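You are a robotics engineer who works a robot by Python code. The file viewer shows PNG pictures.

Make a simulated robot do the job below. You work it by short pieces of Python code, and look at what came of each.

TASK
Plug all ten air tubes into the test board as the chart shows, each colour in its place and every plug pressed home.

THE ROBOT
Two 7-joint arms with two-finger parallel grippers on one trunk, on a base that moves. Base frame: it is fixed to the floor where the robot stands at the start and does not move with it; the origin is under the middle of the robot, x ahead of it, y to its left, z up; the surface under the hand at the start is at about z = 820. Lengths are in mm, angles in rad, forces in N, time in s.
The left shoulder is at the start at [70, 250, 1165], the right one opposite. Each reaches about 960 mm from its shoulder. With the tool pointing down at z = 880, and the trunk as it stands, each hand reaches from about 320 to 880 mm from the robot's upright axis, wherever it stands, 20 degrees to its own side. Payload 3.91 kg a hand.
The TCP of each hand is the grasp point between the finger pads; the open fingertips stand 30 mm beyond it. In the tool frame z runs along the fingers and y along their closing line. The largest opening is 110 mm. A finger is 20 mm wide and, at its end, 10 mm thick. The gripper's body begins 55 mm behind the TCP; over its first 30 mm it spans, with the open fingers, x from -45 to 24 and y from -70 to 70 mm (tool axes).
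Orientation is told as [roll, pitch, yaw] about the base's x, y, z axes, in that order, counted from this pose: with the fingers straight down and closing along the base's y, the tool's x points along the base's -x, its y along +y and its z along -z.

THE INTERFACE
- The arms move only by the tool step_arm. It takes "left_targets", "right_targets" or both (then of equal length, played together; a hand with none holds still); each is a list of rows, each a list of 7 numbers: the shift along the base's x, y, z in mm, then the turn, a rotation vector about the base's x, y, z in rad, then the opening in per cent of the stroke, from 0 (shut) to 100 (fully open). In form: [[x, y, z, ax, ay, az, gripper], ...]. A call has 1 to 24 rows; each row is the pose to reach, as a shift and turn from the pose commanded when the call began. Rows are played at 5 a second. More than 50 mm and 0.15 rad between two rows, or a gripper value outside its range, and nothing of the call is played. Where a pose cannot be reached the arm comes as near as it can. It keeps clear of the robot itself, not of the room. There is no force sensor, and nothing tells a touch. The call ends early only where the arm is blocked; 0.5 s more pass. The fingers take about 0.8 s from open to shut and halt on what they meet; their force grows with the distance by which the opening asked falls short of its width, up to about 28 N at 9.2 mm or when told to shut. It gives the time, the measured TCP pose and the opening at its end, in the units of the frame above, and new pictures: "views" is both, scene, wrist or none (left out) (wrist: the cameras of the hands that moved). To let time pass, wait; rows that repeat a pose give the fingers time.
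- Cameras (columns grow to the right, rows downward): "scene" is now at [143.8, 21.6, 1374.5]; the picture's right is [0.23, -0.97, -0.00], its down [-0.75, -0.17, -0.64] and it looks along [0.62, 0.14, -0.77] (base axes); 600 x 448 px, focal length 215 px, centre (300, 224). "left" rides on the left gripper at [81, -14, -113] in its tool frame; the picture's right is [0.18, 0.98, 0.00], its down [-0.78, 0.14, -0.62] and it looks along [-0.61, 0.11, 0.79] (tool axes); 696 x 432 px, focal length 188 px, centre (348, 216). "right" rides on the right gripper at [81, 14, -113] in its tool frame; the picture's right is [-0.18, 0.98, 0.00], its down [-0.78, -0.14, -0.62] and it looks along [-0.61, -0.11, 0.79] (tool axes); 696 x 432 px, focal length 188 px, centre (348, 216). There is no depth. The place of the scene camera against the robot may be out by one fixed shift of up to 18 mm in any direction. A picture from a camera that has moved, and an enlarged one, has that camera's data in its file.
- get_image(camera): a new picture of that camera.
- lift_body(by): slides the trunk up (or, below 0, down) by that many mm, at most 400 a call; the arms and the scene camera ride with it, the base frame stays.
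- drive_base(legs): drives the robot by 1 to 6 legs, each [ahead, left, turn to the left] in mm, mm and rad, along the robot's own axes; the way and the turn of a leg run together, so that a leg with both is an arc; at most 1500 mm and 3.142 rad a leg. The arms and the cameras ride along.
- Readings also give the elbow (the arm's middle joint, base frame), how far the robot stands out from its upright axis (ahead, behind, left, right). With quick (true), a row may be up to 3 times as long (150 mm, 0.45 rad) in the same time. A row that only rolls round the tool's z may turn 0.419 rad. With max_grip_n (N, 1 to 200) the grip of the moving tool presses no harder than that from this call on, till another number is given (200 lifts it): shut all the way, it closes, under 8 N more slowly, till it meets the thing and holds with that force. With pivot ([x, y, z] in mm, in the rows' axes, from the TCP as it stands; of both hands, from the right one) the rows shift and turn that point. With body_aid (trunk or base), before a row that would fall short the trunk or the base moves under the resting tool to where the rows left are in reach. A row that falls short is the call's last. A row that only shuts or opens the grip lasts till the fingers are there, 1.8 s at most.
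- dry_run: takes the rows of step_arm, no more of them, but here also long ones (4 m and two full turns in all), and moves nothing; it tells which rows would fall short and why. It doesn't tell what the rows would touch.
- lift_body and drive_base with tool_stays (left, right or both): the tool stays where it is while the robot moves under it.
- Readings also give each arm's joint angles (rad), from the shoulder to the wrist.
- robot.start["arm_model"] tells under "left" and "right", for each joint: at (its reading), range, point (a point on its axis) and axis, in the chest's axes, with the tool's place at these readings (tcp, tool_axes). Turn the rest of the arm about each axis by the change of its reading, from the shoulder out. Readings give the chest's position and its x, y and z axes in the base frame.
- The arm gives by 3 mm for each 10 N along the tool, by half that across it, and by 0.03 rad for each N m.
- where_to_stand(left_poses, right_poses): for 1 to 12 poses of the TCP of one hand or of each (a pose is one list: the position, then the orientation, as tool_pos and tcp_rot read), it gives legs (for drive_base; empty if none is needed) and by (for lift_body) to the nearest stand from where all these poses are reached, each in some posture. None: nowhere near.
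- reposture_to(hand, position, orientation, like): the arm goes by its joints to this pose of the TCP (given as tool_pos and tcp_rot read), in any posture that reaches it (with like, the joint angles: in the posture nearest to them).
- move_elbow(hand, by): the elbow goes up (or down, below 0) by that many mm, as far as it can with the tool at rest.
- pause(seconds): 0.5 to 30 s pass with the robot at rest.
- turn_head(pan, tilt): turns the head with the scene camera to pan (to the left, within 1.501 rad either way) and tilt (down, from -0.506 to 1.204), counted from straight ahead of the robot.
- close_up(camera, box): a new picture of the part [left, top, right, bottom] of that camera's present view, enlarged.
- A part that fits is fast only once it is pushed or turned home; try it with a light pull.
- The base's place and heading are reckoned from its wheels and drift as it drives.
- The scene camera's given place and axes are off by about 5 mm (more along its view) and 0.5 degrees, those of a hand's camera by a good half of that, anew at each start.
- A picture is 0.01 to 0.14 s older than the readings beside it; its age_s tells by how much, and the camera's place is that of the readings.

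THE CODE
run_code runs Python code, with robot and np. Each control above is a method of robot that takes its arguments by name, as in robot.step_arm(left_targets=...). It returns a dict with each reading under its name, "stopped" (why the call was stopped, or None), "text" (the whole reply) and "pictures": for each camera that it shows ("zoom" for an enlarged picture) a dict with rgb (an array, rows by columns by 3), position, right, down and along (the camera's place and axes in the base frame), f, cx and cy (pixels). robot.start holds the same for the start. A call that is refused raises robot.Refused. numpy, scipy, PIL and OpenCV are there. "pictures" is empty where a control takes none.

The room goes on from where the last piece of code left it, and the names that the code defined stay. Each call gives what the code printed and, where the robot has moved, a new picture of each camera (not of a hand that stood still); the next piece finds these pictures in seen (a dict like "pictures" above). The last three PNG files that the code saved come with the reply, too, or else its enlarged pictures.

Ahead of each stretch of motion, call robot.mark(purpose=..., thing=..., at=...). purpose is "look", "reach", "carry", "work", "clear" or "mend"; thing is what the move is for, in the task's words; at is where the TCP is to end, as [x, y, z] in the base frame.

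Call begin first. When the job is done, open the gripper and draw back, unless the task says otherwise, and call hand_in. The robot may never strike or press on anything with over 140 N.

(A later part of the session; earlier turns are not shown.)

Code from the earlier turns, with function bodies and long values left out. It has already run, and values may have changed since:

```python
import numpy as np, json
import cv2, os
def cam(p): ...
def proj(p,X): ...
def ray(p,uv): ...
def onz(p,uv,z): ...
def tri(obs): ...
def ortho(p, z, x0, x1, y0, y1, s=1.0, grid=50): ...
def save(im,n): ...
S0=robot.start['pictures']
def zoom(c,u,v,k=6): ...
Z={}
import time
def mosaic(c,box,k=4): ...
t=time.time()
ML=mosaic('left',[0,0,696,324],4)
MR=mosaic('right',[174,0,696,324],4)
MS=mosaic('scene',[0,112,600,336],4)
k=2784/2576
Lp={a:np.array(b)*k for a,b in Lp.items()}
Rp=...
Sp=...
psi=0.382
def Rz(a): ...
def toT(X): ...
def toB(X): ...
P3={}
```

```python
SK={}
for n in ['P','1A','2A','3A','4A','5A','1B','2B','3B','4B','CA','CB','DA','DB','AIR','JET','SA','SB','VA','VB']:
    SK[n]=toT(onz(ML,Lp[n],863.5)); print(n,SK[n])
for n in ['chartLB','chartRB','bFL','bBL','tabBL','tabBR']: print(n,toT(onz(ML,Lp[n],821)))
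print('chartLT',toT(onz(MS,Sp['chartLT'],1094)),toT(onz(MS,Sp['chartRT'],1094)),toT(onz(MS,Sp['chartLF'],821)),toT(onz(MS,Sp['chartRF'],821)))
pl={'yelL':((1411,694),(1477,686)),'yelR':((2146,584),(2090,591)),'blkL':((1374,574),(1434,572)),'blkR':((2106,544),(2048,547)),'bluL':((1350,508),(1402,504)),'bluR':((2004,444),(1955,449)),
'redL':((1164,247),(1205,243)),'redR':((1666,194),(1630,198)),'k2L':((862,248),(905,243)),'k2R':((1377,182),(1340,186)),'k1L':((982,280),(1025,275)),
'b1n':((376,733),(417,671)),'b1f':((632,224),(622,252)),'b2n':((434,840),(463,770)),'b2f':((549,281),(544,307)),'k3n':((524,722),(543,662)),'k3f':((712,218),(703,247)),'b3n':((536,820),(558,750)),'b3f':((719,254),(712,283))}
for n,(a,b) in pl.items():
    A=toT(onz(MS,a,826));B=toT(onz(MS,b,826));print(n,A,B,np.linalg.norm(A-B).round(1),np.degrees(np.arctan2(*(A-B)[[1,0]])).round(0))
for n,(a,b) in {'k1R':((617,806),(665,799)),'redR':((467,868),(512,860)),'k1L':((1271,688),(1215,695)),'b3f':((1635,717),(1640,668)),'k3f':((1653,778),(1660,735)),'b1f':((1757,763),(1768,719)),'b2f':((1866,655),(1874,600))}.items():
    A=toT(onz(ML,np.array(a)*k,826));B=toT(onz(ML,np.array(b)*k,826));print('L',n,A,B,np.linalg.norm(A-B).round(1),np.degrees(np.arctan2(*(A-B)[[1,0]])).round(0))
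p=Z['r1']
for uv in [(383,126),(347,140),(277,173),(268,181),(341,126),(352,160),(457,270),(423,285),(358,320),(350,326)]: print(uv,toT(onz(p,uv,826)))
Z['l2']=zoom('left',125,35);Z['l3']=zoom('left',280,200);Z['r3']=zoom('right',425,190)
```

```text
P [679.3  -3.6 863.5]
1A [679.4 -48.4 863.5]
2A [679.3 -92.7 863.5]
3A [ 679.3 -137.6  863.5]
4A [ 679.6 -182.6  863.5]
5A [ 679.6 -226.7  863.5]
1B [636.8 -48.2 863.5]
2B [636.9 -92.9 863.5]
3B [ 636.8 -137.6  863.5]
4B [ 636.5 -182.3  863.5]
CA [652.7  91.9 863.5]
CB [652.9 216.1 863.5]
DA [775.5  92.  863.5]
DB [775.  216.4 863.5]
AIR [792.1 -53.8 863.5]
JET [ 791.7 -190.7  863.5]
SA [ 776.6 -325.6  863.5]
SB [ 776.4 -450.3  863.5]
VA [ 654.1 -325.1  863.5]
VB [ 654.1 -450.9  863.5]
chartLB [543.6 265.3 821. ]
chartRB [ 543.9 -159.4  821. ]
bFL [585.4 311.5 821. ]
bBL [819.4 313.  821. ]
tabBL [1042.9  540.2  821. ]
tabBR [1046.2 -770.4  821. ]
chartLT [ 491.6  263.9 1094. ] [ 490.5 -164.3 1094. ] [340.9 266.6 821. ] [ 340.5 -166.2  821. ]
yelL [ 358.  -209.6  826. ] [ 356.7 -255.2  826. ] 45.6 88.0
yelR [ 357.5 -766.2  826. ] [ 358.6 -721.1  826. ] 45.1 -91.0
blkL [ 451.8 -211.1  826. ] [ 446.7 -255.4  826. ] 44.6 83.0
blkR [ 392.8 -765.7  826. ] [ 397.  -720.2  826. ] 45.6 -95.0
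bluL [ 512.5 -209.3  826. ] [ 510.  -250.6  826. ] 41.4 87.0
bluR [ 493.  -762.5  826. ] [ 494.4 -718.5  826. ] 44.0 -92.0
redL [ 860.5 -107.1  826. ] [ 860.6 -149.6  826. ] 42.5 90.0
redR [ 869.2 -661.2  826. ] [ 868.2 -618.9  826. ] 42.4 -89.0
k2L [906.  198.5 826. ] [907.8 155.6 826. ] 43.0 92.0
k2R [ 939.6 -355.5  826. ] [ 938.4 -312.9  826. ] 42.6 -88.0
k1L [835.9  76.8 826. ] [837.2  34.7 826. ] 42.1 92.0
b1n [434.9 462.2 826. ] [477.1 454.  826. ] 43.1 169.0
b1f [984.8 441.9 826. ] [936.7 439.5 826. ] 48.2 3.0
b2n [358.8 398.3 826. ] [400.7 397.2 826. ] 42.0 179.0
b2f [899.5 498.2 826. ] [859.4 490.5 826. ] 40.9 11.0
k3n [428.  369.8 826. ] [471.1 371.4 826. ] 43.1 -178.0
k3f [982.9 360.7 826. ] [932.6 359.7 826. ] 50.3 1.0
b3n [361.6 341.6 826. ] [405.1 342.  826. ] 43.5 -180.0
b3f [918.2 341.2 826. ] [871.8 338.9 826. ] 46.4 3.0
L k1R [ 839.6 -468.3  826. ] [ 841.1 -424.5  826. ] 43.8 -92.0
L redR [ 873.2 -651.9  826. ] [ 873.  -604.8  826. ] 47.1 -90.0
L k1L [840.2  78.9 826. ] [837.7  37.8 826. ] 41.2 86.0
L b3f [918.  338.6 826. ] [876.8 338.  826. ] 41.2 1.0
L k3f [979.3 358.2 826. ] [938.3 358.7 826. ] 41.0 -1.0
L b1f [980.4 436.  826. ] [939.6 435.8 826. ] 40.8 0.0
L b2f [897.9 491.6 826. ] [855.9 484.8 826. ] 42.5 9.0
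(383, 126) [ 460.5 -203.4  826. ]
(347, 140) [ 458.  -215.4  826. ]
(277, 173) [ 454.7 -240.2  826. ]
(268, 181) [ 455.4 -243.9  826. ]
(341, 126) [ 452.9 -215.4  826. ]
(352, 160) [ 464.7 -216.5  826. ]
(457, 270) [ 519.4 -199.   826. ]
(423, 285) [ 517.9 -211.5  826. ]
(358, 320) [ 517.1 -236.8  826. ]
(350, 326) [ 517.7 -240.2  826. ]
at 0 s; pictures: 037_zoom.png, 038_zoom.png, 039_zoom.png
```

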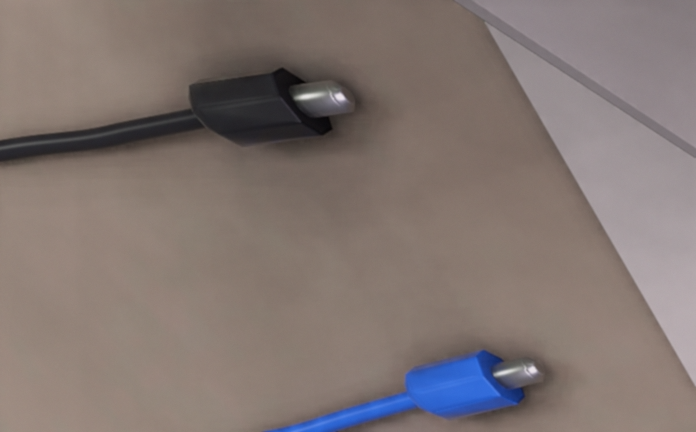

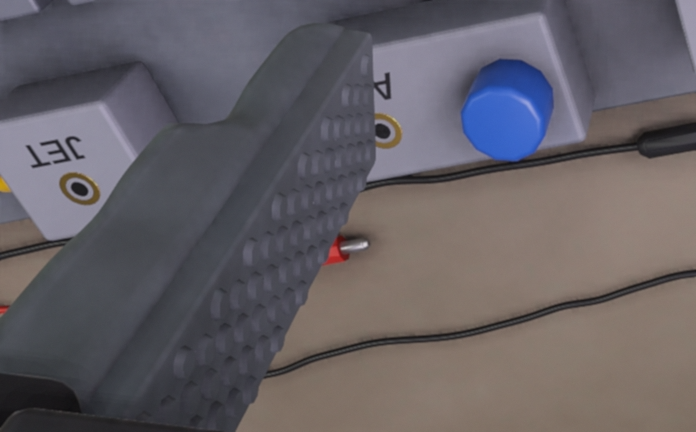

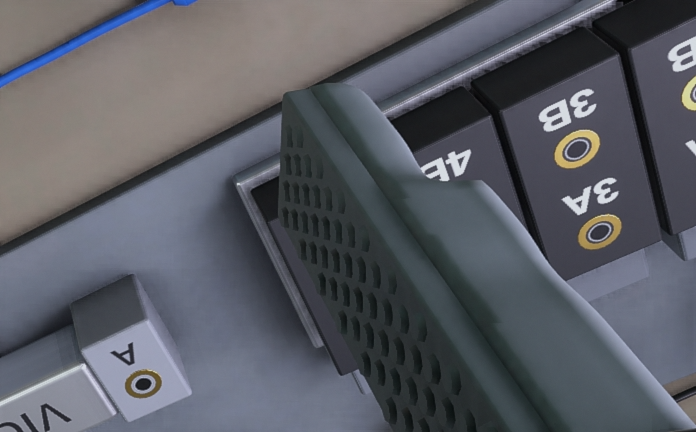

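```python
from scipy.spatial.transform import Rotation as Rot
R0=np.diag([-1.,1,-1])
def rpy2R(r): return Rot.from_euler('xyz',r).as_matrix()@R0
def R2rpy(R): return Rot.from_matrix(R@R0).as_euler('xyz')
st=robot.start
for h,M in(('left',ML),('right',MR)):
    R=rpy2R(st[h+'_tcp_rot']);t=np.array(st[h+'_tool_pos'])
    c,Rc,*_=cam(M)
    print(h,'cam in tool',(c-t)@R); print(np.array2string(Rc@R,precision=4))
def padview(h,M,side,s=8,w=55):
    R=rpy2R(st[h+'_tcp_rot']);t=np.array(st[h+'_tool_pos'])
    xs=np.arange(-25,25,1/s);zs=np.arange(-30,45,1/s)
    Zz,Xx=np.meshgrid(zs,xs,indexing='ij')
    X=np.stack([Xx,np.full_like(Xx,side*w),Zz],-1)@R.T+t
    uv=proj(M,X).astype(np.float32)-.5
    im=cv2.remap(M['rgb'],uv[...,0],uv[...,1],cv2.INTER_CUBIC)
    for x in range(-20,21,10): cv2.line(im,(int((x+25)*s),0),(int((x+25)*s),im.shape[0]),(255,255,0),1)
    for z in range(-30,41,10): cv2.line(im,(0,int((z+30)*s)),(im.shape[1],int((z+30)*s)),(255,255,0),1);cv2.putText(im,str(z),(2,int((z+30)*s)-2),0,.5,(255,0,0))
    return im
save(np.hstack([padview('left',ML,-1),padview('left',ML,1),padview('right',MR,-1),padview('right',MR,1)]),'pads.png')
```

```text
left cam in tool [  78.8  -13.8 -111.8]
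[[ 0.1777  0.9841 -0.0004]
 [-0.7743  0.1396 -0.6172]
 [-0.6073  0.11    0.7868]]
right cam in tool [  81.2   14.9 -112.5]
[[-0.1802  0.9837 -0.0021]
 [-0.7763 -0.1436 -0.6137]
 [-0.604  -0.1089  0.7895]]
at 0 s; pictures: pads.png
```

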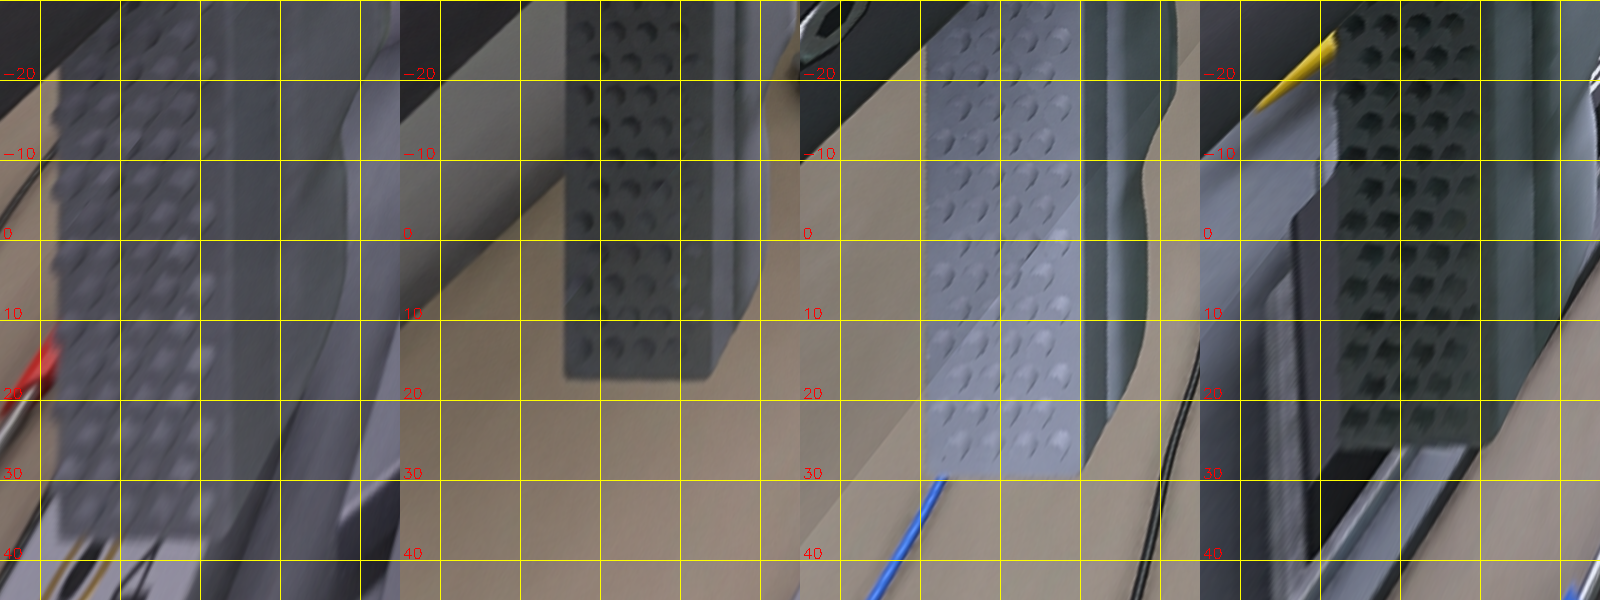

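```python
AM=robot.start['arm_model']
def rotm(ax,a):
    x,y,z=ax;c,s=np.cos(a),np.sin(a);C=1-c
    return np.array([[c+x*x*C,x*y*C-z*s,x*z*C+y*s],[y*x*C+z*s,c+y*y*C,y*z*C-x*s],[z*x*C-y*s,z*y*C+x*s,c+z*z*C]])
class Arm:
    def __init__(s,h):
        m=AM[h];s.h=h;s.q0=np.array(m['at']);s.lim=np.array(m['range']);s.P=np.array(m['point']);s.A=np.array(m['axis']);s.A/=np.linalg.norm(s.A,axis=1)[:,None]
        s.t=np.array(m['tcp']);u,_,v=np.linalg.svd(np.array(m['tool_axes']).T);s.R=u@v
    def fk(s,q):
        R=np.eye(3);t=np.zeros(3);P=np.zeros((7,3));A=np.zeros((7,3))
        for i in range(7):
            P[i]=R@s.P[i]+t;A[i]=R@s.A[i]
            Ri=rotm(s.A[i],q[i]-s.q0[i]);t=t+R@(s.P[i]-Ri@s.P[i]);R=R@Ri
        return R@s.t+t,R@s.R,P,A
ARM={h:Arm(h) for h in('left','right')}
for h,a in ARM.items():
    t,R,P,A=a.fk(np.zeros(7));print(h,t,'\n',R,'\n',P,'\n',A)
    P=a.P;print(np.linalg.norm(P[3]-P[1]),np.linalg.norm(P[5]-P[3]),np.linalg.norm(a.t-P[5]))
r=robot.dry_run(right_targets=[[0,-200,-200,0.8,0,0,40]]);print(r)
r=robot.dry_run(left_targets=[[0,0,0,0,0,-1.5,40],[0,0,0,0,0,-3.0,40]]);print(r)
r=robot.dry_run(left_targets=[[0,0,0,0,0,1.5,40],[0,0,0,0,0,3.0,40]]);print(r)
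print(toT(onz(S0['scene'],(300,366),250)),onz(S0['scene'],(300,366),250),onz(S0['scene'],(300,366),100))
print(tri([(S0['scene'],np.array((296,366))),(MR,np.array((735,125)))]))
```

```text
left [  69.2  249.9 -959.3] 
 [[-1.  0.  0.]
 [ 0.  1.  0.]
 [-0.  0. -1.]] 
 [[  65.4  173.5    0.7]
 [  65.4  249.1    0.7]
 [  65.9  249.2 -119.3]
 [  87.   249.5 -399.2]
 [  67.5  249.6 -517.7]
 [  68.5  249.7 -769.3]
 [  68.7  249.8 -824.3]] 
 [[ 0. -1. -0.]
 [ 1. -0.  0.]
 [-0. -0.  1.]
 [-0. -1. -0.]
 [-0. -0.  1.]
 [-0. -1. -0.]
 [-0. -0.  1.]]
400.57509907631555 370.53759593326015 190.00447363154373
right [  69.  -250.2 -959.4] 
 [[-1. -0.  0.]
 [-0.  1.  0.]
 [-0.  0. -1.]] 
 [[  65.4 -175.3    0.5]
 [  65.4 -250.9    0.5]
 [  65.9 -250.7 -119.5]
 [  86.9 -250.5 -399.4]
 [  67.3 -250.4 -517.9]
 [  68.3 -250.3 -769.4]
 [  68.5 -250.3 -824.4]] 
 [[ 0. -1. -0.]
 [-1.  0. -0.]
 [ 0.  0. -1.]
 [ 0. -1. -0.]
 [ 0.  0. -1.]
 [ 0. -1. -0.]
 [ 0.  0. -1.]]
400.46800121857433 370.4616174450465 190.00447363154373
{'stopped': None, 'text': 'every row is in reach', 'every row is in reach': '', 'pictures': {}}
{'stopped': None, 'text': 'left hand would fall short: row 1, 2 (row 1: joint 6, 7 at its end (1 is at the shoulder); short by 2.0 mm and 0.925 rad; another posture of the arm reaches the last pose; with body_aid the robot looks for a place from which the rows are in reach)', 'left hand would fall short': 'row 1, 2 (row 1: joint 6, 7 at its end (1 is at the shoulder); short by 2.0 mm and 0.925 rad; another posture of the arm reaches the last pose; with body_aid the robot looks for a place from which the rows are in reach)', 'pictures': {}}
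{'stopped': None, 'text': 'every row is in reach', 'every row is in reach': '', 'pictures': {}}
[263.2 -52.1 250. ] [263.6  49.7 250. ] [279.6  53.5 100. ]
(array([277.4,  18.4,  31.8]), [array([10.5,  4. ]), array([49.7, -7.5])])
at 0 s; pictures: scene
```

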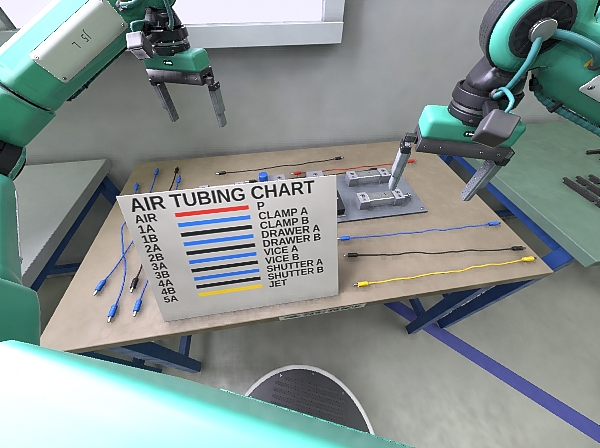

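```python
Z['s1']=zoom('scene',470,130,3);Z['s2']=zoom('scene',180,70,3.5);Z['s3']=zoom('scene',300,400,2)
```

```text
at 0 s; pictures: 044_zoom.png, 045_zoom.png, 046_zoom.png
```

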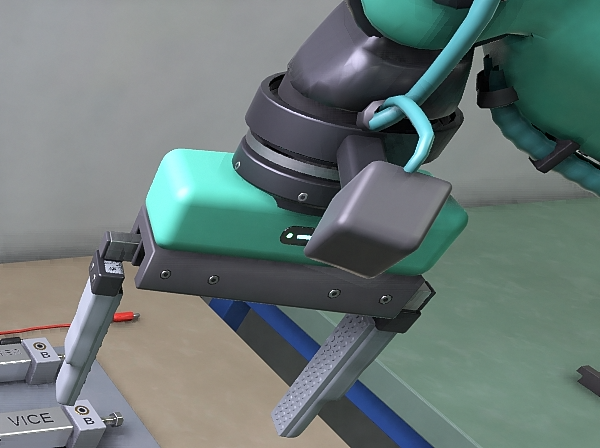

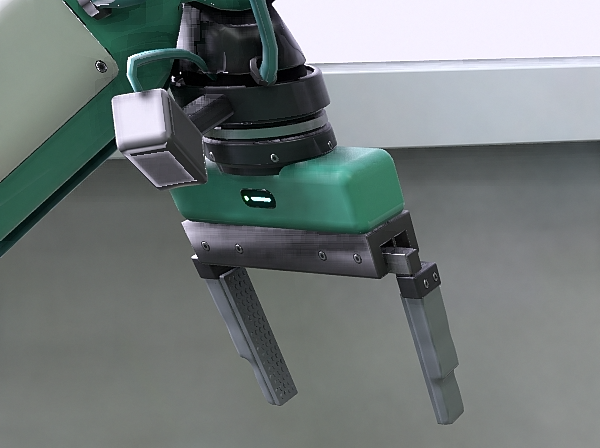

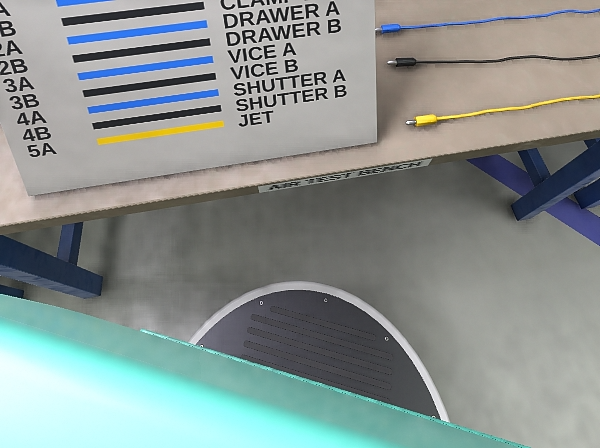

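```python
def totool(h,X,s=st):
    return (np.asarray(X)-np.array(s[h+'_tool_pos']))@rpy2R(s[h+'_tcp_rot'])
for a,b in [((234,1092),(386,299)),((416,1070),(333,294)),((911,1013),(213,280)),((1137,986),(165,274)),((1191,918),(135,288)),((723,1284),(288,235)),((466,833),(291,437))]:
    X,res=tri([(MR,np.array(a,float)),(Z['s1'],np.array(b,float))]);print(totool('right',X),res)
def wire(p,h,im=None,s=st):
    im=p['rgb'].copy() if im is None else im
    R=rpy2R(s[h+'_tcp_rot']);t=np.array(s[h+'_tool_pos'])
    def box(c,ax,hs,col):
        V=np.array([[i,j,k] for i in(-1,1) for j in(-1,1) for k in(-1,1)])*hs@ax+c
        uv=proj(p,V@R.T+t)
        for i in range(8):
            for j in range(i):
                if bin(i^j).count('1')==1: cv2.line(im,tuple(uv[i].astype(int)),tuple(uv[j].astype(int)),col,1)
    box(np.array([-10.5,0,-70]),np.eye(3),np.array([34.5,70,15]),(255,0,0))
    box(np.array([0,0,-90]),np.eye(3),np.array([24,70,18]),(255,255,0))
    sg=1 if h=='right' else -1
    ax=np.array([[-0.18*sg,0.98,0],[-0.78,-0.14*sg,-0.62],[-0.61,-0.11*sg,0.79]])
    box(np.array([81,14*sg,-113])-ax[2]*15,ax,np.array([16,16,17]),(0,0,255))
    for z,r in((-135,45),(-190,55)):
        th=np.linspace(0,6.3,40);uv=proj(p,np.stack([r*np.cos(th),r*np.sin(th),np.full(40,z)],1)@R.T+t)
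        cv2.polylines(im,[uv.astype(np.int32)],False,(255,0,255))
    return im
save(np.hstack([wire(Z['s1'],'right'),wire(Z['s2'],'left')]),'w.png')
for uv in [(97,297),(520,218)]: print(toT(onz(Z['s3'],uv,0)),toT(onz(Z['s3'],uv,40)))
```

```text
[  1.5 -72.8 -53.1] [array([-56. ,  45.3]), array([-20.5,  10.6])]
[ 40.8 -22.3 -79.1] [array([-122.8,   16.6]), array([-24.1,  -0.4])]
[ 46.9  21.  -83.9] [array([-2.6, -4.4]), array([-0.1, -0.6])]
[ 38.5  37.7 -78.4] [array([ 7.8, 12.5]), array([-0. ,  2.1])]
[ 34.7  46.5 -68.4] [array([2.6, 3.5]), array([0. , 0.7])]
[  70.2   13.3 -112.3] [array([  8.7, 524.4]), array([-5.8, 11.7])]
[ -6.  -72.2  34.9] [array([-66. , -12.2]), array([-28.2,  -9.4])]
[343.5 477.1   0. ] [337.7 462.3  40. ]
[ 352.3 -715.5   -0. ] [ 346.2 -695.6   40. ]
at 0 s; pictures: w.png
```

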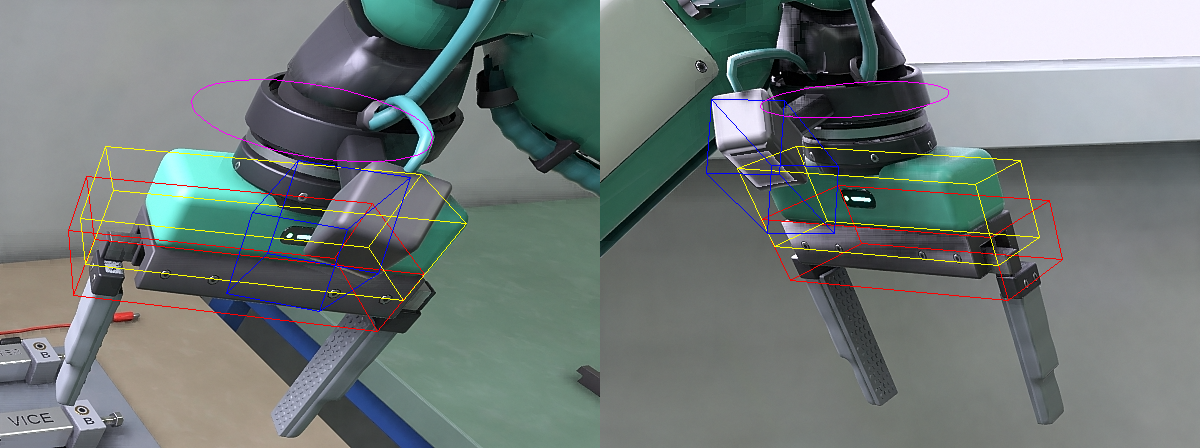

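```python
def orthoT(p,z,u0,u1,v0,v1,s=1.0,grid=50,toB=None):
    toB=toB or globals()['toB']
    H=int((u1-u0)*s);W=int((v1-v0)*s)
    xs=u1-(np.arange(H)+.5)/s; ys=v1-(np.arange(W)+.5)/s
    X=toB(np.stack(list(np.meshgrid(xs,ys,indexing='ij'))+[np.full((H,W),z)],-1))
    uv=proj(p,X).astype(np.float32)-0.5
    c,R,*_=cam(p); beh=((X-c)@R[2])<=0; uv[beh]=-100
    im=cv2.remap(np.ascontiguousarray(p['rgb']),uv[...,0],uv[...,1],cv2.INTER_CUBIC)
    if grid:
        ov=im.copy()
        for x in range(int(np.ceil(u0/grid)*grid),int(u1),grid):
            r=int((u1-x)*s); cv2.line(ov,(0,r),(W,r),(0,255,0),1)
            for i_ in(im,ov):cv2.putText(i_,str(x),(2,r-2),0,0.4,(255,255,0),1)
        for y in range(int(np.ceil(v0/grid)*grid),int(v1),grid):
            r=int((v1-y)*s); cv2.line(ov,(r,0),(r,H),(0,255,0),1)
            for i_ in(im,ov):cv2.putText(i_,str(y),(r+2,12),0,0.4,(255,255,0),1)
        im=cv2.addWeighted(im,0.75,ov,0.25,0)
    return im
save(orthoT(ML,863.5,560,860,-560,330,1.6),'b.png')
```

```text
at 0 s; pictures: b.png
```

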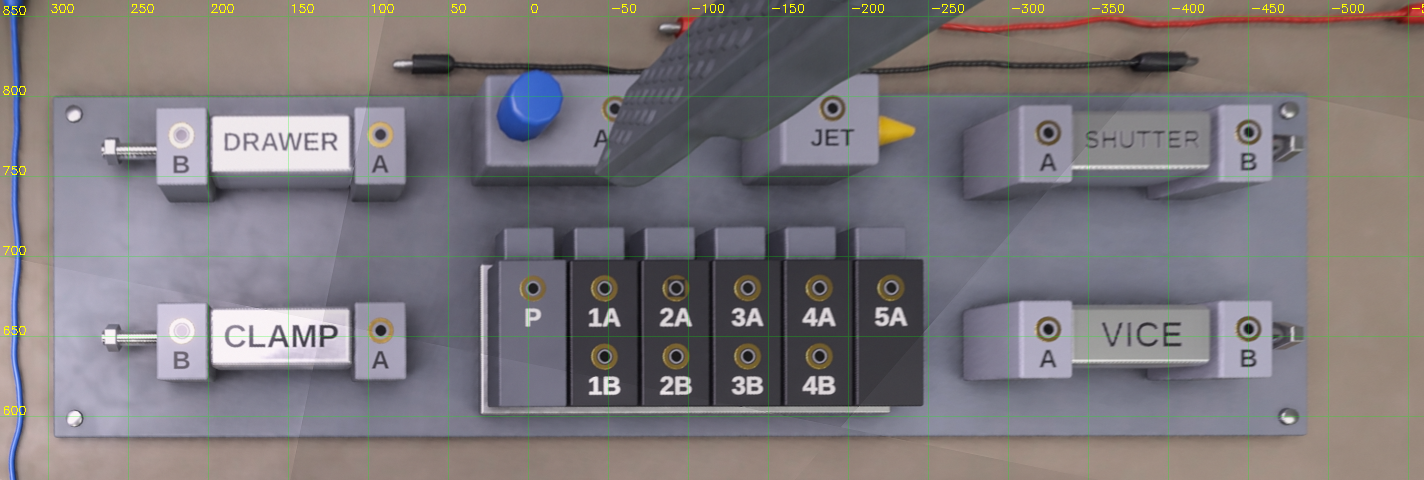

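```python
lib=r'''
import numpy as np
from scipy.spatial.transform import Rotation as Rot, Slerp
D=np.radians
def sdbox(X,lo,hi):
    c=(np.array(lo)+hi)/2;h=(np.array(hi)-lo)/2;q=np.abs(X-c)-h
    return np.linalg.norm(np.maximum(q,0),axis=-1)+np.minimum(q.max(-1),0)
BOXES={'table':([312,-785,780],[1045,545,820]),'board':([585,-545,820],[820,313,826]),'valve':([606,-248,820],[720,20,864]),
'clamp':([622,76,820],[670,232,864]),'drawer':([745,76,820],[793,232,864]),'rodc':([636,232,820],[656,278,854]),'rodd':([759,232,820],[779,278,854]),
'vice':([623,-466,820],[672,-309,864]),'shutter':([745,-466,820],[794,-309,864]),'rodv':([637,-512,820],[657,-466,854]),'rods':([759,-512,820],[779,-466,854]),
'air':([757,-75,820],[813,27,865]),'knob':([768,-11,820],[800,21,892]),'jet':([757,-219,820],[813,-157,864]),'nozzle':([775,-252,820],[795,-219,854]),'wall':([1060,-3000,0],[1200,3000,3000]),
'chartbase':([341,-165,820],[544,266,824])}
_ca=np.array([150.,0,273]);_cl=np.linalg.norm(_ca);_ca/=_cl;_cn=np.array([_ca[2],0,-_ca[0]])
def sdchart(X):
    d=X-np.array([341,0,821.]);Y=np.stack([d@_ca,d[...,1],d@_cn],-1)
    a=sdbox(Y,[0,-165,-2],[_cl,266,4])
    b=np.maximum(sdbox(X,[341,-95,820],[525,195,1094]),-Y[...,2])
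    return np.minimum(a,b)
def envd(X,skip=()):
    ds={n:sdbox(X,*b) for n,b in BOXES.items() if n not in skip};ds['chart']=sdchart(X);return ds
def _grid(x,y,z): return np.array([[a,b,c] for a in x for b in y for c in z],float)
def handpts(h,w=30):
    sg=1 if h=='right' else -1
    ax=np.array([[-0.18*sg,0.98,0],[-0.78,-0.14*sg,-0.62],[-0.61,-0.11*sg,0.79]])
    fing=_grid([-10,10],[-w/2-10,-w/2,w/2,w/2+10],[30,15,0,-20,-40])
    body=np.vstack([_grid([-45,-10,24],np.linspace(-66,66,9),[-55,-70,-85,-108])])
    camb=_grid([-15,15],[-15,15],[0,-32])@ax+np.array([81,14*sg,-113])
    th=np.linspace(0,2*np.pi,13)[:-1];ring=np.stack([48*np.cos(th),48*np.sin(th),np.full(12,-135)],1)
    return fing,np.vstack([body,ring]),camb
def plugframe(u,n):
    u=np.array(u,float);u/=np.linalg.norm(u);n=np.array(n,float);n-=u*(n@u);n/=np.linalg.norm(n);return u,n
def toolR(u,n,a):
    u,n=plugframe(u,n);z=np.sin(a)*u-np.cos(a)*n;x=np.cos(a)*u+np.sin(a)*n
    return np.stack([x,np.cross(z,x),z],1)
def tip_tool(a,s=16,h=5):
    return np.array([-10,0,30.])+h*np.array([np.sin(a),0,-np.cos(a)])+(s+12)*np.array([np.cos(a),0,np.sin(a)])
def az(p): return np.array([np.cos(D(p)),np.sin(D(p)),0])
def pickpose(tip,phi,a,s=16,h=5):
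    R=toolR(az(phi),[0,0,1],D(a));return np.array([tip[0],tip[1],826.])-R@tip_tool(D(a),s,h),R
def inspose(sock,om,a,up=0,s=16,h=5):
    R=toolR([0,0,-1],az(om),D(a));return np.array(sock)+[0,0,up-12]-R@tip_tool(D(a),s,h),R
def ikstep(arm,q,t,R,iters=30,qn=None,kn=0.0):
    q=np.array(q,float)
    for it in range(iters):
        tt,RR,P,A=arm.fk(q)
        e=np.r_[(t-tt)/300,Rot.from_matrix(R@RR.T).as_rotvec()]
        ne=np.linalg.norm(e)
        if ne<2e-4 and (it>0 or kn==0):break
        if ne>0.3:e*=0.3/ne
        J=np.vstack([np.cross(A,tt-P).T/300,A.T]);free=np.ones(7)
        for _ in range(3):
            Jf=J*free;Ji=Jf.T@np.linalg.inv(Jf@Jf.T+1e-4*np.eye(6));dq=Ji@e
            if kn and it==0: dq+=kn*free*((np.eye(7)-Ji@Jf)@(qn-q))
            bad=((q+dq<arm.lim[:,0])&(q<=arm.lim[:,0]+1e-9))|((q+dq>arm.lim[:,1])&(q>=arm.lim[:,1]-1e-9))
            if not (bad&(free>0)).any():break
            free[bad]=0
        q=np.clip(q+dq,arm.lim[:,0],arm.lim[:,1])
    return q,ne
def armclear(arm,q,chest):
    # chest=(pos,R) in bench axes
    t,R,P,A=arm.fk(q);P=P@chest[1].T+chest[0]
    s=np.linspace(0,1,12)[:,None]
    X=np.vstack([P[1]+(P[3]-P[1])*s,P[3]+(P[5]-P[3])*s]);r=np.r_[np.full(12,70),np.linspace(70,58,12)]
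    ds=envd(X);n=min(ds,key=lambda k:(ds[k]-r).min());return (ds[n]-r).min(),n,P[3]
def handclear(h,t,R,w=30,fingers=False):
    f,b,c=handpts(h,w);out=[]
    for nm,X in(('body',b),('cam',c))+((('fing',f),) if fingers else ()):
        ds=envd(X@R.T+t);n=min(ds,key=lambda k:ds[k].min());out.append((round(float(ds[n].min()),1),nm+':'+n))
    return min(out)
def family(arm,t,R,n=72):
    # all postures (chest axes) by swivel angle
    S=arm.fk(np.zeros(7))[2][1];W=t-190*R[:,2];d=np.linalg.norm(W-S);out=[]
    if d>768 or d<250:return out
    L1,L2=400.5,370.5;e=(W-S)/d;al=(L1**2-L2**2+d*d)/(2*d);rr=np.sqrt(max(L1**2-al**2,1))
    e1=np.array([0,0,1.])-e*e[2];e1/=np.linalg.norm(e1);e2=np.cross(e,e1)*(1 if arm.h=='right' else -1);sg=1 if arm.h=='left' else -1
    for sw in np.linspace(-40,170,n):
        E=S+al*e+rr*(np.cos(D(sw))*e1+np.sin(D(sw))*e2)
        u=(E-S)/L1;f=(W-E)/L2;nn=np.cross(u,f);nn/=np.linalg.norm(nn)
        u=Rot.from_rotvec(-nn*0.053).apply(u);f=Rot.from_rotvec(nn*0.052).apply(f)
        q=np.zeros(7);q[1]=np.arcsin(np.clip(sg*u[1],-1,1));q[0]=np.arctan2(u[0],-u[2]);q[3]=np.arccos(np.clip(u@f,-1,1))
        if q[0]<-1.16:q[0]+=2*np.pi
        def sol(i,cur,want):
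            A=arm.fk(q)[3];ax=A[i];c=cur(A);c=c-ax*(c@ax);w_=want-ax*(want@ax);return np.arctan2(np.cross(c,w_)@ax,c@w_)
        q[2]=sol(2,lambda A:A[3],nn)
        m=np.cross(f,R[:,2]);q6=np.arctan2(np.linalg.norm(m),f@R[:,2]);q3=q.copy()
        for br in(1,-1):
            q=q3.copy();q[4]=sol(4,lambda A:A[5],br*m);q[5]=br*q6
            RR=arm.fk(q)[1];q[6]=sol(6,lambda A:RR[:,0],R[:,0])
            mg=np.minimum(q-arm.lim[:,0],arm.lim[:,1]-q).min()
            if mg>0: out.append((sw,br,mg,q))
    return out
'''
open('lib.py','w').write(lib);exec(lib)
for n,v in SK.items(): SK[n]=np.array(v)
for h in ARM:
    a=ARM[h];fam=family(a,a.t,a.R,22)
    for sw,br,mg,q in fam:
        t,R,_,_=a.fk(q)
        if br==1:print(h,round(sw),br,round(mg,2),np.array2string(q,precision=2),np.linalg.norm(t-a.t).round(1))
    print(a.q0)
```

```text
left -40 1 0.06 [ 2.49 -0.34  2.41  1.63  0.7   1.24  2.38] 3.0
left -30 1 0.01 [ 2.57 -0.24  2.55  1.63  0.54  1.16  2.49] 3.2
left 60 1 0.08 [ 2.53  0.8  -2.49  1.63 -0.97  1.43 -2.65] 2.7
left 70 1 0.3 [ 2.4   0.89 -2.27  1.63 -1.09  1.55 -2.58] 2.4
left 80 1 0.34 [ 2.23  0.95 -2.01  1.63 -1.2   1.67 -2.52] 2.2
left 90 1 0.22 [ 2.02  0.99 -1.71  1.63 -1.31  1.79 -2.48] 1.9
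left 100 1 0.09 [ 1.8   0.99 -1.4   1.63 -1.41  1.92 -2.45] 1.6
[ 1.6  1.  -1.2  1.6 -1.5  2.  -2.4]
right 30 1 0.05 [ 2.69  0.3  -2.52  1.97 -0.58  1.02 -2.31] 2.5
right 40 1 0.18 [ 2.6   0.41 -2.38  1.97 -0.74  1.11 -2.18] 2.4
right 50 1 0.34 [ 2.48  0.5  -2.23  1.97 -0.87  1.22 -2.06] 2.2
right 60 1 0.51 [ 2.34  0.57 -2.05  1.97 -0.99  1.34 -1.97] 2.1
right 70 1 0.54 [ 2.19  0.63 -1.86  1.97 -1.09  1.47 -1.89] 1.9
right 80 1 0.4 [ 2.01  0.65 -1.65  1.97 -1.18  1.61 -1.83] 1.7
right 90 1 0.26 [ 1.84  0.65 -1.44  1.97 -1.26  1.75 -1.77] 1.5
right 100 1 0.11 [ 1.67  0.62 -1.24  1.97 -1.34  1.89 -1.73] 1.2
[ 1.7  0.6 -1.2  2.  -1.3  1.9 -1.7]
at 0 s; pictures: none, as the robot has not moved
```

```python
PL={'yelL':((362,-203),88),'yelR':((360,-757),-91),'blkL':((460,-203),83),'blkR':((397,-757),-95),'bluL':((520,-200),87),'bluR':((497,-754),-92),
'redL':((865,-106),90),'redR':((873,-652),-89),'k2L':((910,200),92),'k2R':((942,-351),-88),'k1L':((840,78),89),'k1R':((840,-468),-92),
'b1n':((435,460),169),'b1f':((981,436),0),'b2n':((360,397),179),'b2f':((898,492),9),'k3n':((429,368),-178),'k3f':((980,358),0),'b3n':((363,340),180),'b3f':((918,339),1)}
def chestat(U,V,Zc,hd=0): return np.array([U,V,Zc],float),Rz(D(hd))
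def postures(h,t,R,ch,n=22):
    arm=ARM[h];out=[]
    for sw,br,mg,q in family(arm,(t-ch[0])@ch[1],ch[1].T@R,n):
        c,nm,E=armclear(arm,q,ch);out.append((sw,br,mg,c,nm,q,E))
    return out
def summ(h,t,R,ch,mm=0.1,cm=15):
    ps=[p for p in postures(h,t,R,ch) if p[2]>mm and p[3]>cm and 0<=p[0]<=130]
    s=''
    for br in(1,-1):
        b=[p for p in ps if p[1]==br]
        if b:
            m=b[len(b)//2];s+=f"[{'+' if br>0 else '-'} {b[0][0]:.0f}..{b[-1][0]:.0f} q5={m[5][4]:.1f} q7={m[5][6]:.1f}]"
    return s or '--'
for ch,names in((chestat(100,-400,1200),['yelL','yelR','blkL','blkR','bluL','bluR','redL','redR','k2L','k2R','k1L','k1R']),(chestat(100,200,1250),['k2L','k2R','k1L','b1n','b1f','b2n','b2f','k3n','k3f','b3n','b3f'])):
    print(ch[0])
    for n in names:
        t,R=pickpose(*PL[n],55)
        print(n,[handclear('right',*pickpose(*PL[n],a)) for a in(55,45,35)],'L',summ('left',t,R,ch),'R',summ('right',t,R,ch))
```

```text
[ 100. -400. 1200.]
yelL [(21.1, 'body:table'), (36.4, 'body:table'), (50.6, 'body:table')] L [+ 50..60 q5=-1.4 q7=-2.5][- 50..60 q5=1.7 q7=0.6] R [+ 120..120 q5=-2.7 q7=0.4][- 60..120 q5=0.1 q7=-2.0]
yelR [(21.1, 'body:table'), (36.4, 'body:table'), (50.6, 'body:table')] L [- 80..80 q5=0.2 q7=-1.8] R --
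blkL [(21.1, 'body:table'), (36.4, 'body:table'), (50.6, 'body:table')] L [+ 50..50 q5=-1.5 q7=-2.8][- 50..50 q5=1.6 q7=0.3] R [+ 50..120 q5=-2.6 q7=0.4][- 50..120 q5=0.3 q7=-2.2]
blkR [(21.1, 'body:table'), (36.4, 'body:table'), (50.6, 'body:table')] L [- 70..70 q5=0.1 q7=-1.6] R [+ 60..60 q5=-1.8 q7=-2.7][- 60..60 q5=1.3 q7=0.4]
bluL [(16.0, 'body:board'), (30.8, 'body:board'), (43.1, 'body:vice')] L [- 50..50 q5=1.6 q7=0.2] R [+ 50..120 q5=-2.4 q7=0.4][- 50..90 q5=0.0 q7=-1.8]
bluR [(21.1, 'body:table'), (36.4, 'body:table'), (50.6, 'body:table')] L [- 60..70 q5=0.4 q7=-1.9] R [- 60..60 q5=1.3 q7=0.1]
redL [(4.0, 'body:nozzle'), (-0.1, 'body:jet'), (6.6, 'body:jet')] L -- R --
redR [(15.1, 'body:board'), (30.4, 'body:board'), (44.6, 'body:board')] L -- R --
k2L [(21.1, 'body:table'), (36.4, 'body:table'), (50.6, 'body:table')] L -- R --
k2R [(21.1, 'body:table'), (36.4, 'body:table'), (50.6, 'body:table')] L -- R --
k1L [(-21.1, 'body:air'), (-8.6, 'body:air'), (-1.4, 'body:knob')] L -- R --
k1R [(-15.9, 'body:shutter'), (-7.6, 'body:shutter'), (6.6, 'body:shutter')] L -- R --
[ 100.  200. 1250.]
k2L [(21.1, 'body:table'), (36.4, 'body:table'), (50.6, 'body:table')] L -- R --
k2R [(21.1, 'body:table'), (36.4, 'body:table'), (50.6, 'body:table')] L -- R --
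k1L [(-21.1, 'body:air'), (-8.6, 'body:air'), (-1.4, 'body:knob')] L -- R [+ 40..40 q5=0.3 q7=-2.1]
b1n [(21.1, 'body:table'), (36.4, 'body:table'), (50.6, 'body:table')] L [+ 50..80 q5=-1.1 q7=-2.4][- 50..80 q5=2.0 q7=0.7] R --
b1f [(21.1, 'body:table'), (36.4, 'body:table'), (50.6, 'body:table')] L [- 50..130 q5=0.3 q7=-1.8] R --
b2n [(21.1, 'body:table'), (36.4, 'body:table'), (50.6, 'body:table')] L [+ 60..100 q5=-1.1 q7=-2.1][- 60..100 q5=2.0 q7=1.0] R --
b2f [(21.1, 'body:table'), (36.4, 'body:table'), (50.6, 'body:table')] L [- 50..130 q5=0.1 q7=-1.6] R --
k3n [(21.1, 'body:table'), (36.4, 'body:table'), (50.6, 'body:table')] L [+ 50..100 q5=-1.1 q7=-2.2][- 50..100 q5=2.1 q7=1.0] R --
k3f [(21.1, 'body:table'), (36.4, 'body:table'), (50.6, 'body:table')] L [+ 50..50 q5=-2.7 q7=2.0][- 50..130 q5=0.3 q7=-1.7] R --
b3n [(18.9, 'body:chartbase'), (31.9, 'body:chart'), (17.2, 'body:chart')] L [+ 60..110 q5=-1.2 q7=-2.0][- 60..110 q5=2.0 q7=1.1] R --
b3f [(4.3, 'body:rodd'), (21.1, 'body:rodd'), (38.5, 'body:rodd')] L [- 50..130 q5=0.2 q7=-1.6] R --
at 0 s; pictures: none, as the robot has not moved
```

```python
for ch in(chestat(100,-400,1200),chestat(100,-120,1300),chestat(100,200,1300)):
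    print(ch[0])
    for n in ['1B','4A','CA','DB','AIR','VA','SB']:
        for om in(0,45,90,135,180,-135,-90,-45):
            t,R=inspose(SK[n],om,55)
            hc=handclear('right',t,R)
            if hc[0]<10: continue
            l,r=summ('left',t,R,ch),summ('right',t,R,ch)
            if l!='--' or r!='--':print(' ',n,om,'L',l,'R',r)
```

```text
A 180 L [+ 50..50 q5=-2.3 q7=-1.0][- 50..50 q5=0.8 q7=2.2] R [+ 30..120 q5=-2.3 q7=-1.3][- 30..130 q5=0.8 q7=1.9]
  VA -135 L [+ 40..70 q5=-1.9 q7=-0.6][- 40..70 q5=1.2 q7=2.5] R [+ 40..130 q5=-2.3 q7=-2.2][- 40..130 q5=0.8 q7=0.9]
  VA -90 L [+ 40..70 q5=-1.5 q7=-0.2][- 40..40 q5=1.9 q7=2.9] R [+ 50..130 q5=-1.5 q7=2.7][- 50..130 q5=1.6 q7=-0.4]
  VA -45 L [+ 40..70 q5=-1.1 q7=0.2][- 70..70 q5=1.9 q7=-2.9] R [+ 40..130 q5=-1.1 q7=1.7][- 50..130 q5=2.0 q7=-1.4]
  SB 45 L [+ 40..50 q5=-0.3 q7=1.2] R --
  SB 90 L [+ 50..70 q5=-0.7 q7=2.1][- 50..70 q5=2.5 q7=-1.1] R [+ 40..90 q5=-1.7 q7=-0.6][- 40..90 q5=1.5 q7=2.6]
  SB 135 L [+ 40..70 q5=-1.9 q7=-2.3][- 40..70 q5=1.2 q7=0.8] R [+ 40..120 q5=-2.1 q7=-1.0][- 40..120 q5=1.0 q7=2.1]
  SB 180 L [+ 40..70 q5=-2.1 q7=-1.4][- 40..70 q5=1.0 q7=1.8] R [+ 40..120 q5=-2.3 q7=-1.6][- 40..130 q5=0.7 q7=1.4]
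  SB -135 L [+ 40..70 q5=-1.8 q7=-1.0][- 40..70 q5=1.3 q7=2.2] R [+ 50..110 q5=-2.0 q7=-2.6][- 50..130 q5=1.1 q7=0.4]
  SB -90 L -- R [+ 50..130 q5=-1.2 q7=2.2][- 50..130 q5=1.9 q7=-0.9]
  SB -45 L -- R [+ 50..130 q5=-1.1 q7=1.3][- 50..130 q5=2.1 q7=-1.9]
[ 100. -120. 1300.]
  1B 0 L [+ 50..80 q5=-1.0 q7=0.8][- 50..80 q5=2.1 q7=-2.4] R [+ 50..120 q5=-1.2 q7=0.9][- 50..120 q5=1.9 q7=-2.3]
  1B 45 L [+ 50..80 q5=-0.9 q7=1.4][- 50..80 q5=2.3 q7=-1.8] R [+ 80..90 q5=-1.6 q7=0.2]
  1B 90 L [+ 50..60 q5=-1.0 q7=2.2][- 50..60 q5=2.1 q7=-0.9] R --
  1B -90 L [+ 50..80 q5=-1.7 q7=-0.2] R [+ 50..130 q5=-1.7 q7=2.7][- 50..130 q5=1.5 q7=-0.4]
  1B -45 L [+ 50..80 q5=-1.3 q7=0.3][- 70..80 q5=1.7 q7=-2.9] R [+ 50..130 q5=-1.2 q7=1.6][- 50..130 q5=2.0 q7=-1.5]
  4A 0 L [+ 50..80 q5=-0.9 q7=0.6][- 50..80 q5=2.2 q7=-2.5] R [+ 50..110 q5=-1.2 q7=0.7][- 50..110 q5=2.0 q7=-2.4]
  4A 45 L [+ 50..80 q5=-0.8 q7=1.4][- 50..80 q5=2.4 q7=-1.8] R [+ 50..90 q5=-1.3 q7=0.1]
  4A 90 L [+ 50..80 q5=-1.2 q7=2.4][- 50..80 q5=2.0 q7=-0.7] R [+ 50..90 q5=-1.7 q7=-0.3][- 50..90 q5=1.4 q7=2.9]
  4A -135 L [+ 50..60 q5=-1.9 q7=-0.7][- 50..60 q5=1.3 q7=2.5] R [+ 50..120 q5=-2.4 q7=-2.5][- 50..130 q5=0.8 q7=0.7]
  4A -90 L -- R [+ 50..130 q5=-1.4 q7=2.3][- 50..130 q5=1.7 q7=-0.8]
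  4A -45 L -- R [+ 50..130 q5=-1.2 q7=1.4][- 50..130 q5=2.0 q7=-1.7]
  CA 0 L [+ 50..80 q5=-1.1 q7=0.6][- 50..80 q5=2.0 q7=-2.5] R --
  CA 45 L [+ 50..90 q5=-0.9 q7=1.2][- 50..90 q5=2.2 q7=-2.0] R --
  CA 90 L [+ 60..80 q5=-1.0 q7=1.9][- 60..80 q5=2.1 q7=-1.2] R --
  CA -90 L [+ 50..70 q5=-1.7 q7=-0.2][- 70..70 q5=1.3 q7=2.9] R [+ 50..130 q5=-1.6 q7=2.7][- 50..130 q5=1.6 q7=-0.4]
  CA -45 L [+ 50..80 q5=-1.5 q7=0.1] R [+ 50..120 q5=-1.1 q7=1.5][- 60..120 q5=2.1 q7=-1.6]
  DB 45 L [+ 40..80 q5=-0.7 q7=0.6][- 40..80 q5=2.4 q7=-2.5] R --
  DB 90 L [+ 50..130 q5=-1.1 q7=1.6][- 60..130 q5=1.9 q7=-1.5] R --
  DB 135 L [+ 50..130 q5=-1.6 q7=2.7][- 50..130 q5=1.5 q7=-0.5] R --
  DB 180 L [+ 60..70 q5=-2.5 q7=-1.8][- 60..70 q5=0.7 q7=1.3] R --
  DB -135 L [+ 50..80 q5=-2.3 q7=-1.1][- 50..80 q5=0.8 q7=2.0] R --
  DB -90 L [+ 50..80 q5=-2.0 q7=-0.7][- 50..80 q5=1.2 q7=2.4] R --
  DB -45 L [+ 50..80 q5=-1.6 q7=-0.4][- 50..80 q5=1.5 q7=2.7] R --
  AIR 45 L [+ 50..80 q5=-0.7 q7=1.0][- 50..80 q5=2.4 q7=-2.2] R --
  AIR 90 L [+ 50..80 q5=-0.8 q7=1.9][- 60..80 q5=2.3 q7=-1.3] R --
  AIR 135 L [+ 50..80 q5=-2.0 q7=-2.6][- 50..80 q5=1.2 q7=0.5] R [+ 60..100 q5=-2.1 q7=-1.1][- 60..100 q5=1.0 q7=2.1]
  AIR 180 L [+ 50..80 q5=-2.4 q7=-1.5][- 50..80 q5=0.7 q7=1.7] R [+ 50..110 q5=-2.4 q7=-1.5][- 50..130 q5=0.7 q7=1.5]
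  AIR -135 L [+ 50..80 q5=-2.1 q7=-1.0][- 50..80 q5=1.0 q7=2.2] R [+ 50..120 q5=-2.1 q7=-2.6][- 50..130 q5=1.0 q7=0.5]
  AIR -90 L [+ 50..80 q5=-1.8 q7=-0.7][- 50..80 q5=1.4 q7=2.5] R [+ 50..130 q5=-1.2 q7=2.1][- 60..130 q5=1.8 q7=-1.0]
  VA 0 L -- R [+ 50..100 q5=-1.3 q7=0.7][- 50..100 q5=1.9 q7=-2.5]
  VA 45 L [+ 50..80 q5=-0.7 q7=1.4][- 60..80 q5=2.4 q7=-1.7] R [+ 50..90 q5=-1.5 q7=0.1]
  VA 90 L [+ 50..80 q5=-1.3 q7=2.7][- 50..80 q5=1.9 q7=-0.5] R [+ 50..90 q5=-1.9 q7=-0.3][- 70..90 q5=1.2 q7=2.8]
  VA 135 L -- R [+ 50..110 q5=-2.4 q7=-0.8][- 50..130 q5=0.6 q7=2.2]
  VA 180 L -- R [+ 60..90 q5=-2.7 q7=-1.5][- 60..130 q5=0.4 q7=1.3]
  VA -135 L -- R [+ 60..90 q5=-2.3 q7=-2.7][- 60..130 q5=0.9 q7=0.2]
  VA -90 L -- R [+ 60..130 q5=-1.5 q7=2.1][- 60..130 q5=1.6 q7=-1.1]
  VA -45 L -- R [+ 50..130 q5=-1.2 q7=1.3][- 50..130 q5=1.9 q7=-1.9]
  SB 45 L -- R [+ 50..100 q5=-1.8 q7=-0.4][- 50..100 q5=1.4 q7=2.7]
  SB 90 L -- R [+ 50..120 q5=-2.2 q7=-0.8][- 50..130 q5=0.9 q7=2.3]
  SB 135 L -- R [+ 50..110 q5=-2.4 q7=-1.2][- 50..130 q5=0.6 q7=1.8]
  SB 180 L -- R [+ 60..130 q5=-2.5 q7=-2.2][- 60..130 q5=0.6 q7=0.9]
  SB -135 L -- R [+ 50..130 q5=-1.6 q7=2.7][- 50..130 q5=1.5 q7=-0.4]
  SB -90 L -- R [+ 50..130 q5=-1.1 q7=1.6][- 60..130 q5=1.9 q7=-1.5]
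  SB -45 L -- R [+ 40..130 q5=-1.2 q7=0.7][- 40..130 q5=1.9 q7=-2.4]
[ 100.  200. 1300.]
  1B 0 L -- R [+ 50..90 q5=-1.2 q7=0.6][- 50..90 q5=2.0 q7=-2.5]
  1B 45 L [+ 70..90 q5=-0.9 q7=1.5][- 70..90 q5=2.3 q7=-1.6] R [+ 50..80 q5=-1.5 q7=0.1]
  1B 90 L [+ 50..90 q5=-1.3 q7=2.8][- 50..90 q5=1.8 q7=-0.4] R [+ 50..70 q5=-1.8 q7=-0.2][- 70..70 q5=1.2 q7=2.9]
  1B -90 L -- R [+ 60..120 q5=-1.4 q7=2.0][- 60..120 q5=1.8 q7=-1.2]
  1B -45 L -- R [+ 50..110 q5=-1.1 q7=1.2][- 50..110 q5=2.0 q7=-1.9]
  4A 0 L -- R [+ 50..90 q5=-1.3 q7=0.3][- 60..90 q5=1.7 q7=-2.8]
  4A 45 L -- R [+ 50..90 q5=-1.6 q7=-0.1]
  4A 90 L -- R [+ 50..80 q5=-2.0 q7=-0.5][- 50..80 q5=1.1 q7=2.6]
  4A -135 L -- R [+ 60..130 q5=-1.8 q7=2.6][- 60..130 q5=1.4 q7=-0.5]
  4A -90 L -- R [+ 50..130 q5=-1.2 q7=1.6][- 50..130 q5=1.9 q7=-1.5]
  4A -45 L -- R [+ 50..120 q5=-1.3 q7=0.9][- 50..120 q5=1.9 q7=-2.2]
  CA 0 L [+ 60..100 q5=-1.1 q7=0.7][- 60..100 q5=2.1 q7=-2.4] R [+ 50..80 q5=-1.0 q7=0.7][- 50..80 q5=2.1 q7=-2.4]
  CA 45 L [+ 50..130 q5=-1.1 q7=1.6][- 60..130 q5=1.9 q7=-1.5] R [+ 50..80 q5=-1.4 q7=0.2]
  CA 90 L [+ 50..130 q5=-1.6 q7=2.7][- 50..130 q5=1.5 q7=-0.5] R [+ 50..80 q5=-1.7 q7=-0.2]
  CA -90 L -- R [+ 50..70 q5=-0.9 q7=2.0][- 50..70 q5=2.2 q7=-1.1]
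  CA -45 L -- R [+ 50..80 q5=-0.9 q7=1.3][- 50..80 q5=2.3 q7=-1.8]
  DB 45 L [+ 50..130 q5=-1.1 q7=1.1][- 50..130 q5=2.1 q7=-2.0] R --
  DB 90 L [+ 50..130 q5=-1.2 q7=2.1][- 60..130 q5=1.7 q7=-1.0] R --
  DB 135 L [+ 50..110 q5=-2.1 q7=-2.6][- 50..130 q5=1.0 q7=0.5] R [+ 50..80 q5=-2.0 q7=-0.9][- 50..80 q5=1.1 q7=2.2]
  DB 180 L [+ 50..110 q5=-2.5 q7=-1.5][- 50..130 q5=0.6 q7=1.5] R [+ 50..80 q5=-2.3 q7=-1.4][- 50..80 q5=0.8 q7=1.7]
  DB -135 L [+ 50..110 q5=-2.2 q7=-1.0][- 50..130 q5=0.8 q7=2.1] R [+ 50..80 q5=-2.1 q7=-2.4][- 50..80 q5=1.0 q7=0.8]
  DB -90 L [+ 60..100 q5=-1.9 q7=-0.7][- 60..100 q5=1.2 q7=2.5] R [+ 50..80 q5=-0.9 q7=2.0][- 60..80 q5=2.3 q7=-1.1]
  DB -45 L -- R [+ 50..80 q5=-0.7 q7=1.1][- 60..80 q5=2.4 q7=-2.1]
  AIR 45 L -- R [+ 50..80 q5=-1.6 q7=-0.4][- 50..80 q5=1.6 q7=2.7]
  AIR 90 L -- R [+ 50..80 q5=-1.9 q7=-0.7][- 50..80 q5=1.3 q7=2.5]
  AIR 135 L [+ 60..90 q5=-1.9 q7=-2.6][- 60..90 q5=1.2 q7=0.6] R [+ 50..80 q5=-2.3 q7=-1.1][- 50..80 q5=0.9 q7=2.1]
  AIR 180 L -- R [+ 50..70 q5=-2.5 q7=-1.5][- 50..70 q5=0.7 q7=1.6]
  AIR -135 L -- R [+ 50..110 q5=-1.8 q7=2.9][- 50..110 q5=1.5 q7=-0.2]
  AIR -90 L -- R [+ 50..120 q5=-1.1 q7=1.7][- 60..120 q5=2.0 q7=-1.5]
  AIR -45 L -- R [+ 40..90 q5=-0.8 q7=0.8][- 50..90 q5=2.3 q7=-2.4]
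  VA 0 L -- R [+ 50..90 q5=-1.4 q7=0.0]
  VA 45 L -- R [+ 50..90 q5=-1.8 q7=-0.4][- 50..90 q5=1.4 q7=2.8]
  VA 90 L -- R [+ 60..110 q5=-2.4 q7=-0.9][- 60..130 q5=0.6 q7=2.1]
  VA 135 L -- R [+ 60..100 q5=-2.6 q7=-1.4][- 60..130 q5=0.4 q7=1.4]
  VA 180 L -- R [+ 60..110 q5=-2.3 q7=-2.6][- 60..130 q5=0.8 q7=0.4]
  VA -135 L -- R [+ 60..130 q5=-1.5 q7=2.2][- 60..130 q5=1.6 q7=-0.9]
  VA -90 L -- R [+ 50..130 q5=-1.2 q7=1.3][- 50..130 q5=2.0 q7=-1.8]
  VA -45 L -- R [+ 40..110 q5=-1.2 q7=0.6][- 40..110 q5=1.9 q7=-2.5]
  SB 90 L -- R [+ 50..110 q5=-2.2 q7=-1.3][- 50..130 q5=0.8 q7=1.8]
  SB 135 L -- R [+ 50..120 q5=-2.4 q7=-1.9][- 50..130 q5=0.7 q7=1.2]
  SB 180 L -- R [+ 50..130 q5=-2.1 q7=2.9][- 50..130 q5=1.4 q7=-0.1]
  SB -135 L -- R [+ 40..130 q5=-1.0 q7=1.6][- 60..130 q5=2.0 q7=-1.5]
at 0 s; pictures: none, as the robot has not moved
```

```python
def score(h,t,R,ch,br=-1):
    arm=ARM[h];best=[]
    for sw,b,mg,q in family(arm,(t-ch[0])@ch[1],ch[1].T@R,15):
        if b!=br or sw<30 or sw>125 or mg<0.08 or q[3]<0.35: continue
        if armclear(arm,q,ch)[0]>15: best.append(sw)
    return len(best)
ops=[(n,pickpose(*PL[n],55)) for n in['yelR','yelL','blkR','blkL','bluR','bluL','redR']]+[('k1R',pickpose(PL['k1R'][0],-107,50)),('redL',pickpose(PL['redL'][0],105,50))]
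ops+=[(n,inspose(SK[n],om,55)) for n,om in[('5A',-90),('JET',-90),('SA',-90),('SB',-110),('VB',-110),('4B',-120),('3B',-120),('P',-90),('AIR',-90)]]
print([n for n,_ in ops]);t0=time.time();res=[]
for V in(-350,-250,-150,-50):
    for hd in(-20,0,20):
        for Zc in(1200,1280,1360):
            sc=[score('right',*p,chestat(130,V,Zc,hd)) for n,p in ops];res.append((sum(np.sqrt(sc)),V,hd,Zc,sc))
for r in sorted(res,reverse=True)[:12]:print(r[1:])
print(time.time()-t0)
```

```text
['yelR', 'yelL', 'blkR', 'blkL', 'bluR', 'bluL', 'redR', 'k1R', 'redL', '5A', 'JET', 'SA', 'SB', 'VB', '4B', '3B', 'P', 'AIR']
(-150, 20, 1360, [5, 7, 7, 7, 7, 5, 7, 6, 4, 6, 6, 6, 6, 6, 5, 5, 6, 6])
(-50, 20, 1360, [4, 7, 4, 7, 7, 6, 7, 7, 4, 6, 6, 6, 6, 5, 5, 5, 6, 6])
(-250, 20, 1360, [7, 3, 7, 4, 7, 6, 7, 6, 0, 6, 6, 6, 6, 5, 5, 5, 6, 6])
(-50, 0, 1200, [3, 5, 4, 5, 5, 5, 6, 4, 4, 5, 6, 6, 5, 4, 5, 5, 6, 6])
(-150, 20, 1280, [3, 7, 3, 6, 5, 6, 6, 3, 4, 5, 5, 5, 5, 4, 5, 5, 6, 6])
(-50, 0, 1280, [6, 6, 6, 6, 6, 5, 7, 0, 0, 6, 6, 6, 6, 5, 5, 5, 6, 6])
(-50, 20, 1280, [3, 3, 3, 7, 4, 5, 6, 4, 4, 5, 5, 5, 5, 3, 5, 5, 5, 6])
(-250, 20, 1280, [5, 3, 3, 4, 2, 4, 6, 3, 4, 5, 6, 5, 5, 5, 5, 5, 6, 6])
(-150, 0, 1280, [6, 4, 6, 4, 6, 4, 6, 0, 0, 6, 6, 6, 6, 5, 6, 6, 6, 6])
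(-150, 0, 1200, [5, 0, 1, 4, 2, 5, 6, 3, 4, 6, 6, 6, 5, 5, 6, 6, 6, 6])
(-50, 0, 1360, [7, 6, 7, 6, 6, 5, 0, 0, 0, 6, 5, 6, 5, 6, 5, 5, 6, 5])
(-150, 0, 1360, [7, 5, 6, 5, 6, 6, 0, 0, 0, 6, 5, 5, 6, 6, 5, 6, 6, 5])
30.488579988479614
at 0 s; pictures: none, as the robot has not moved
```

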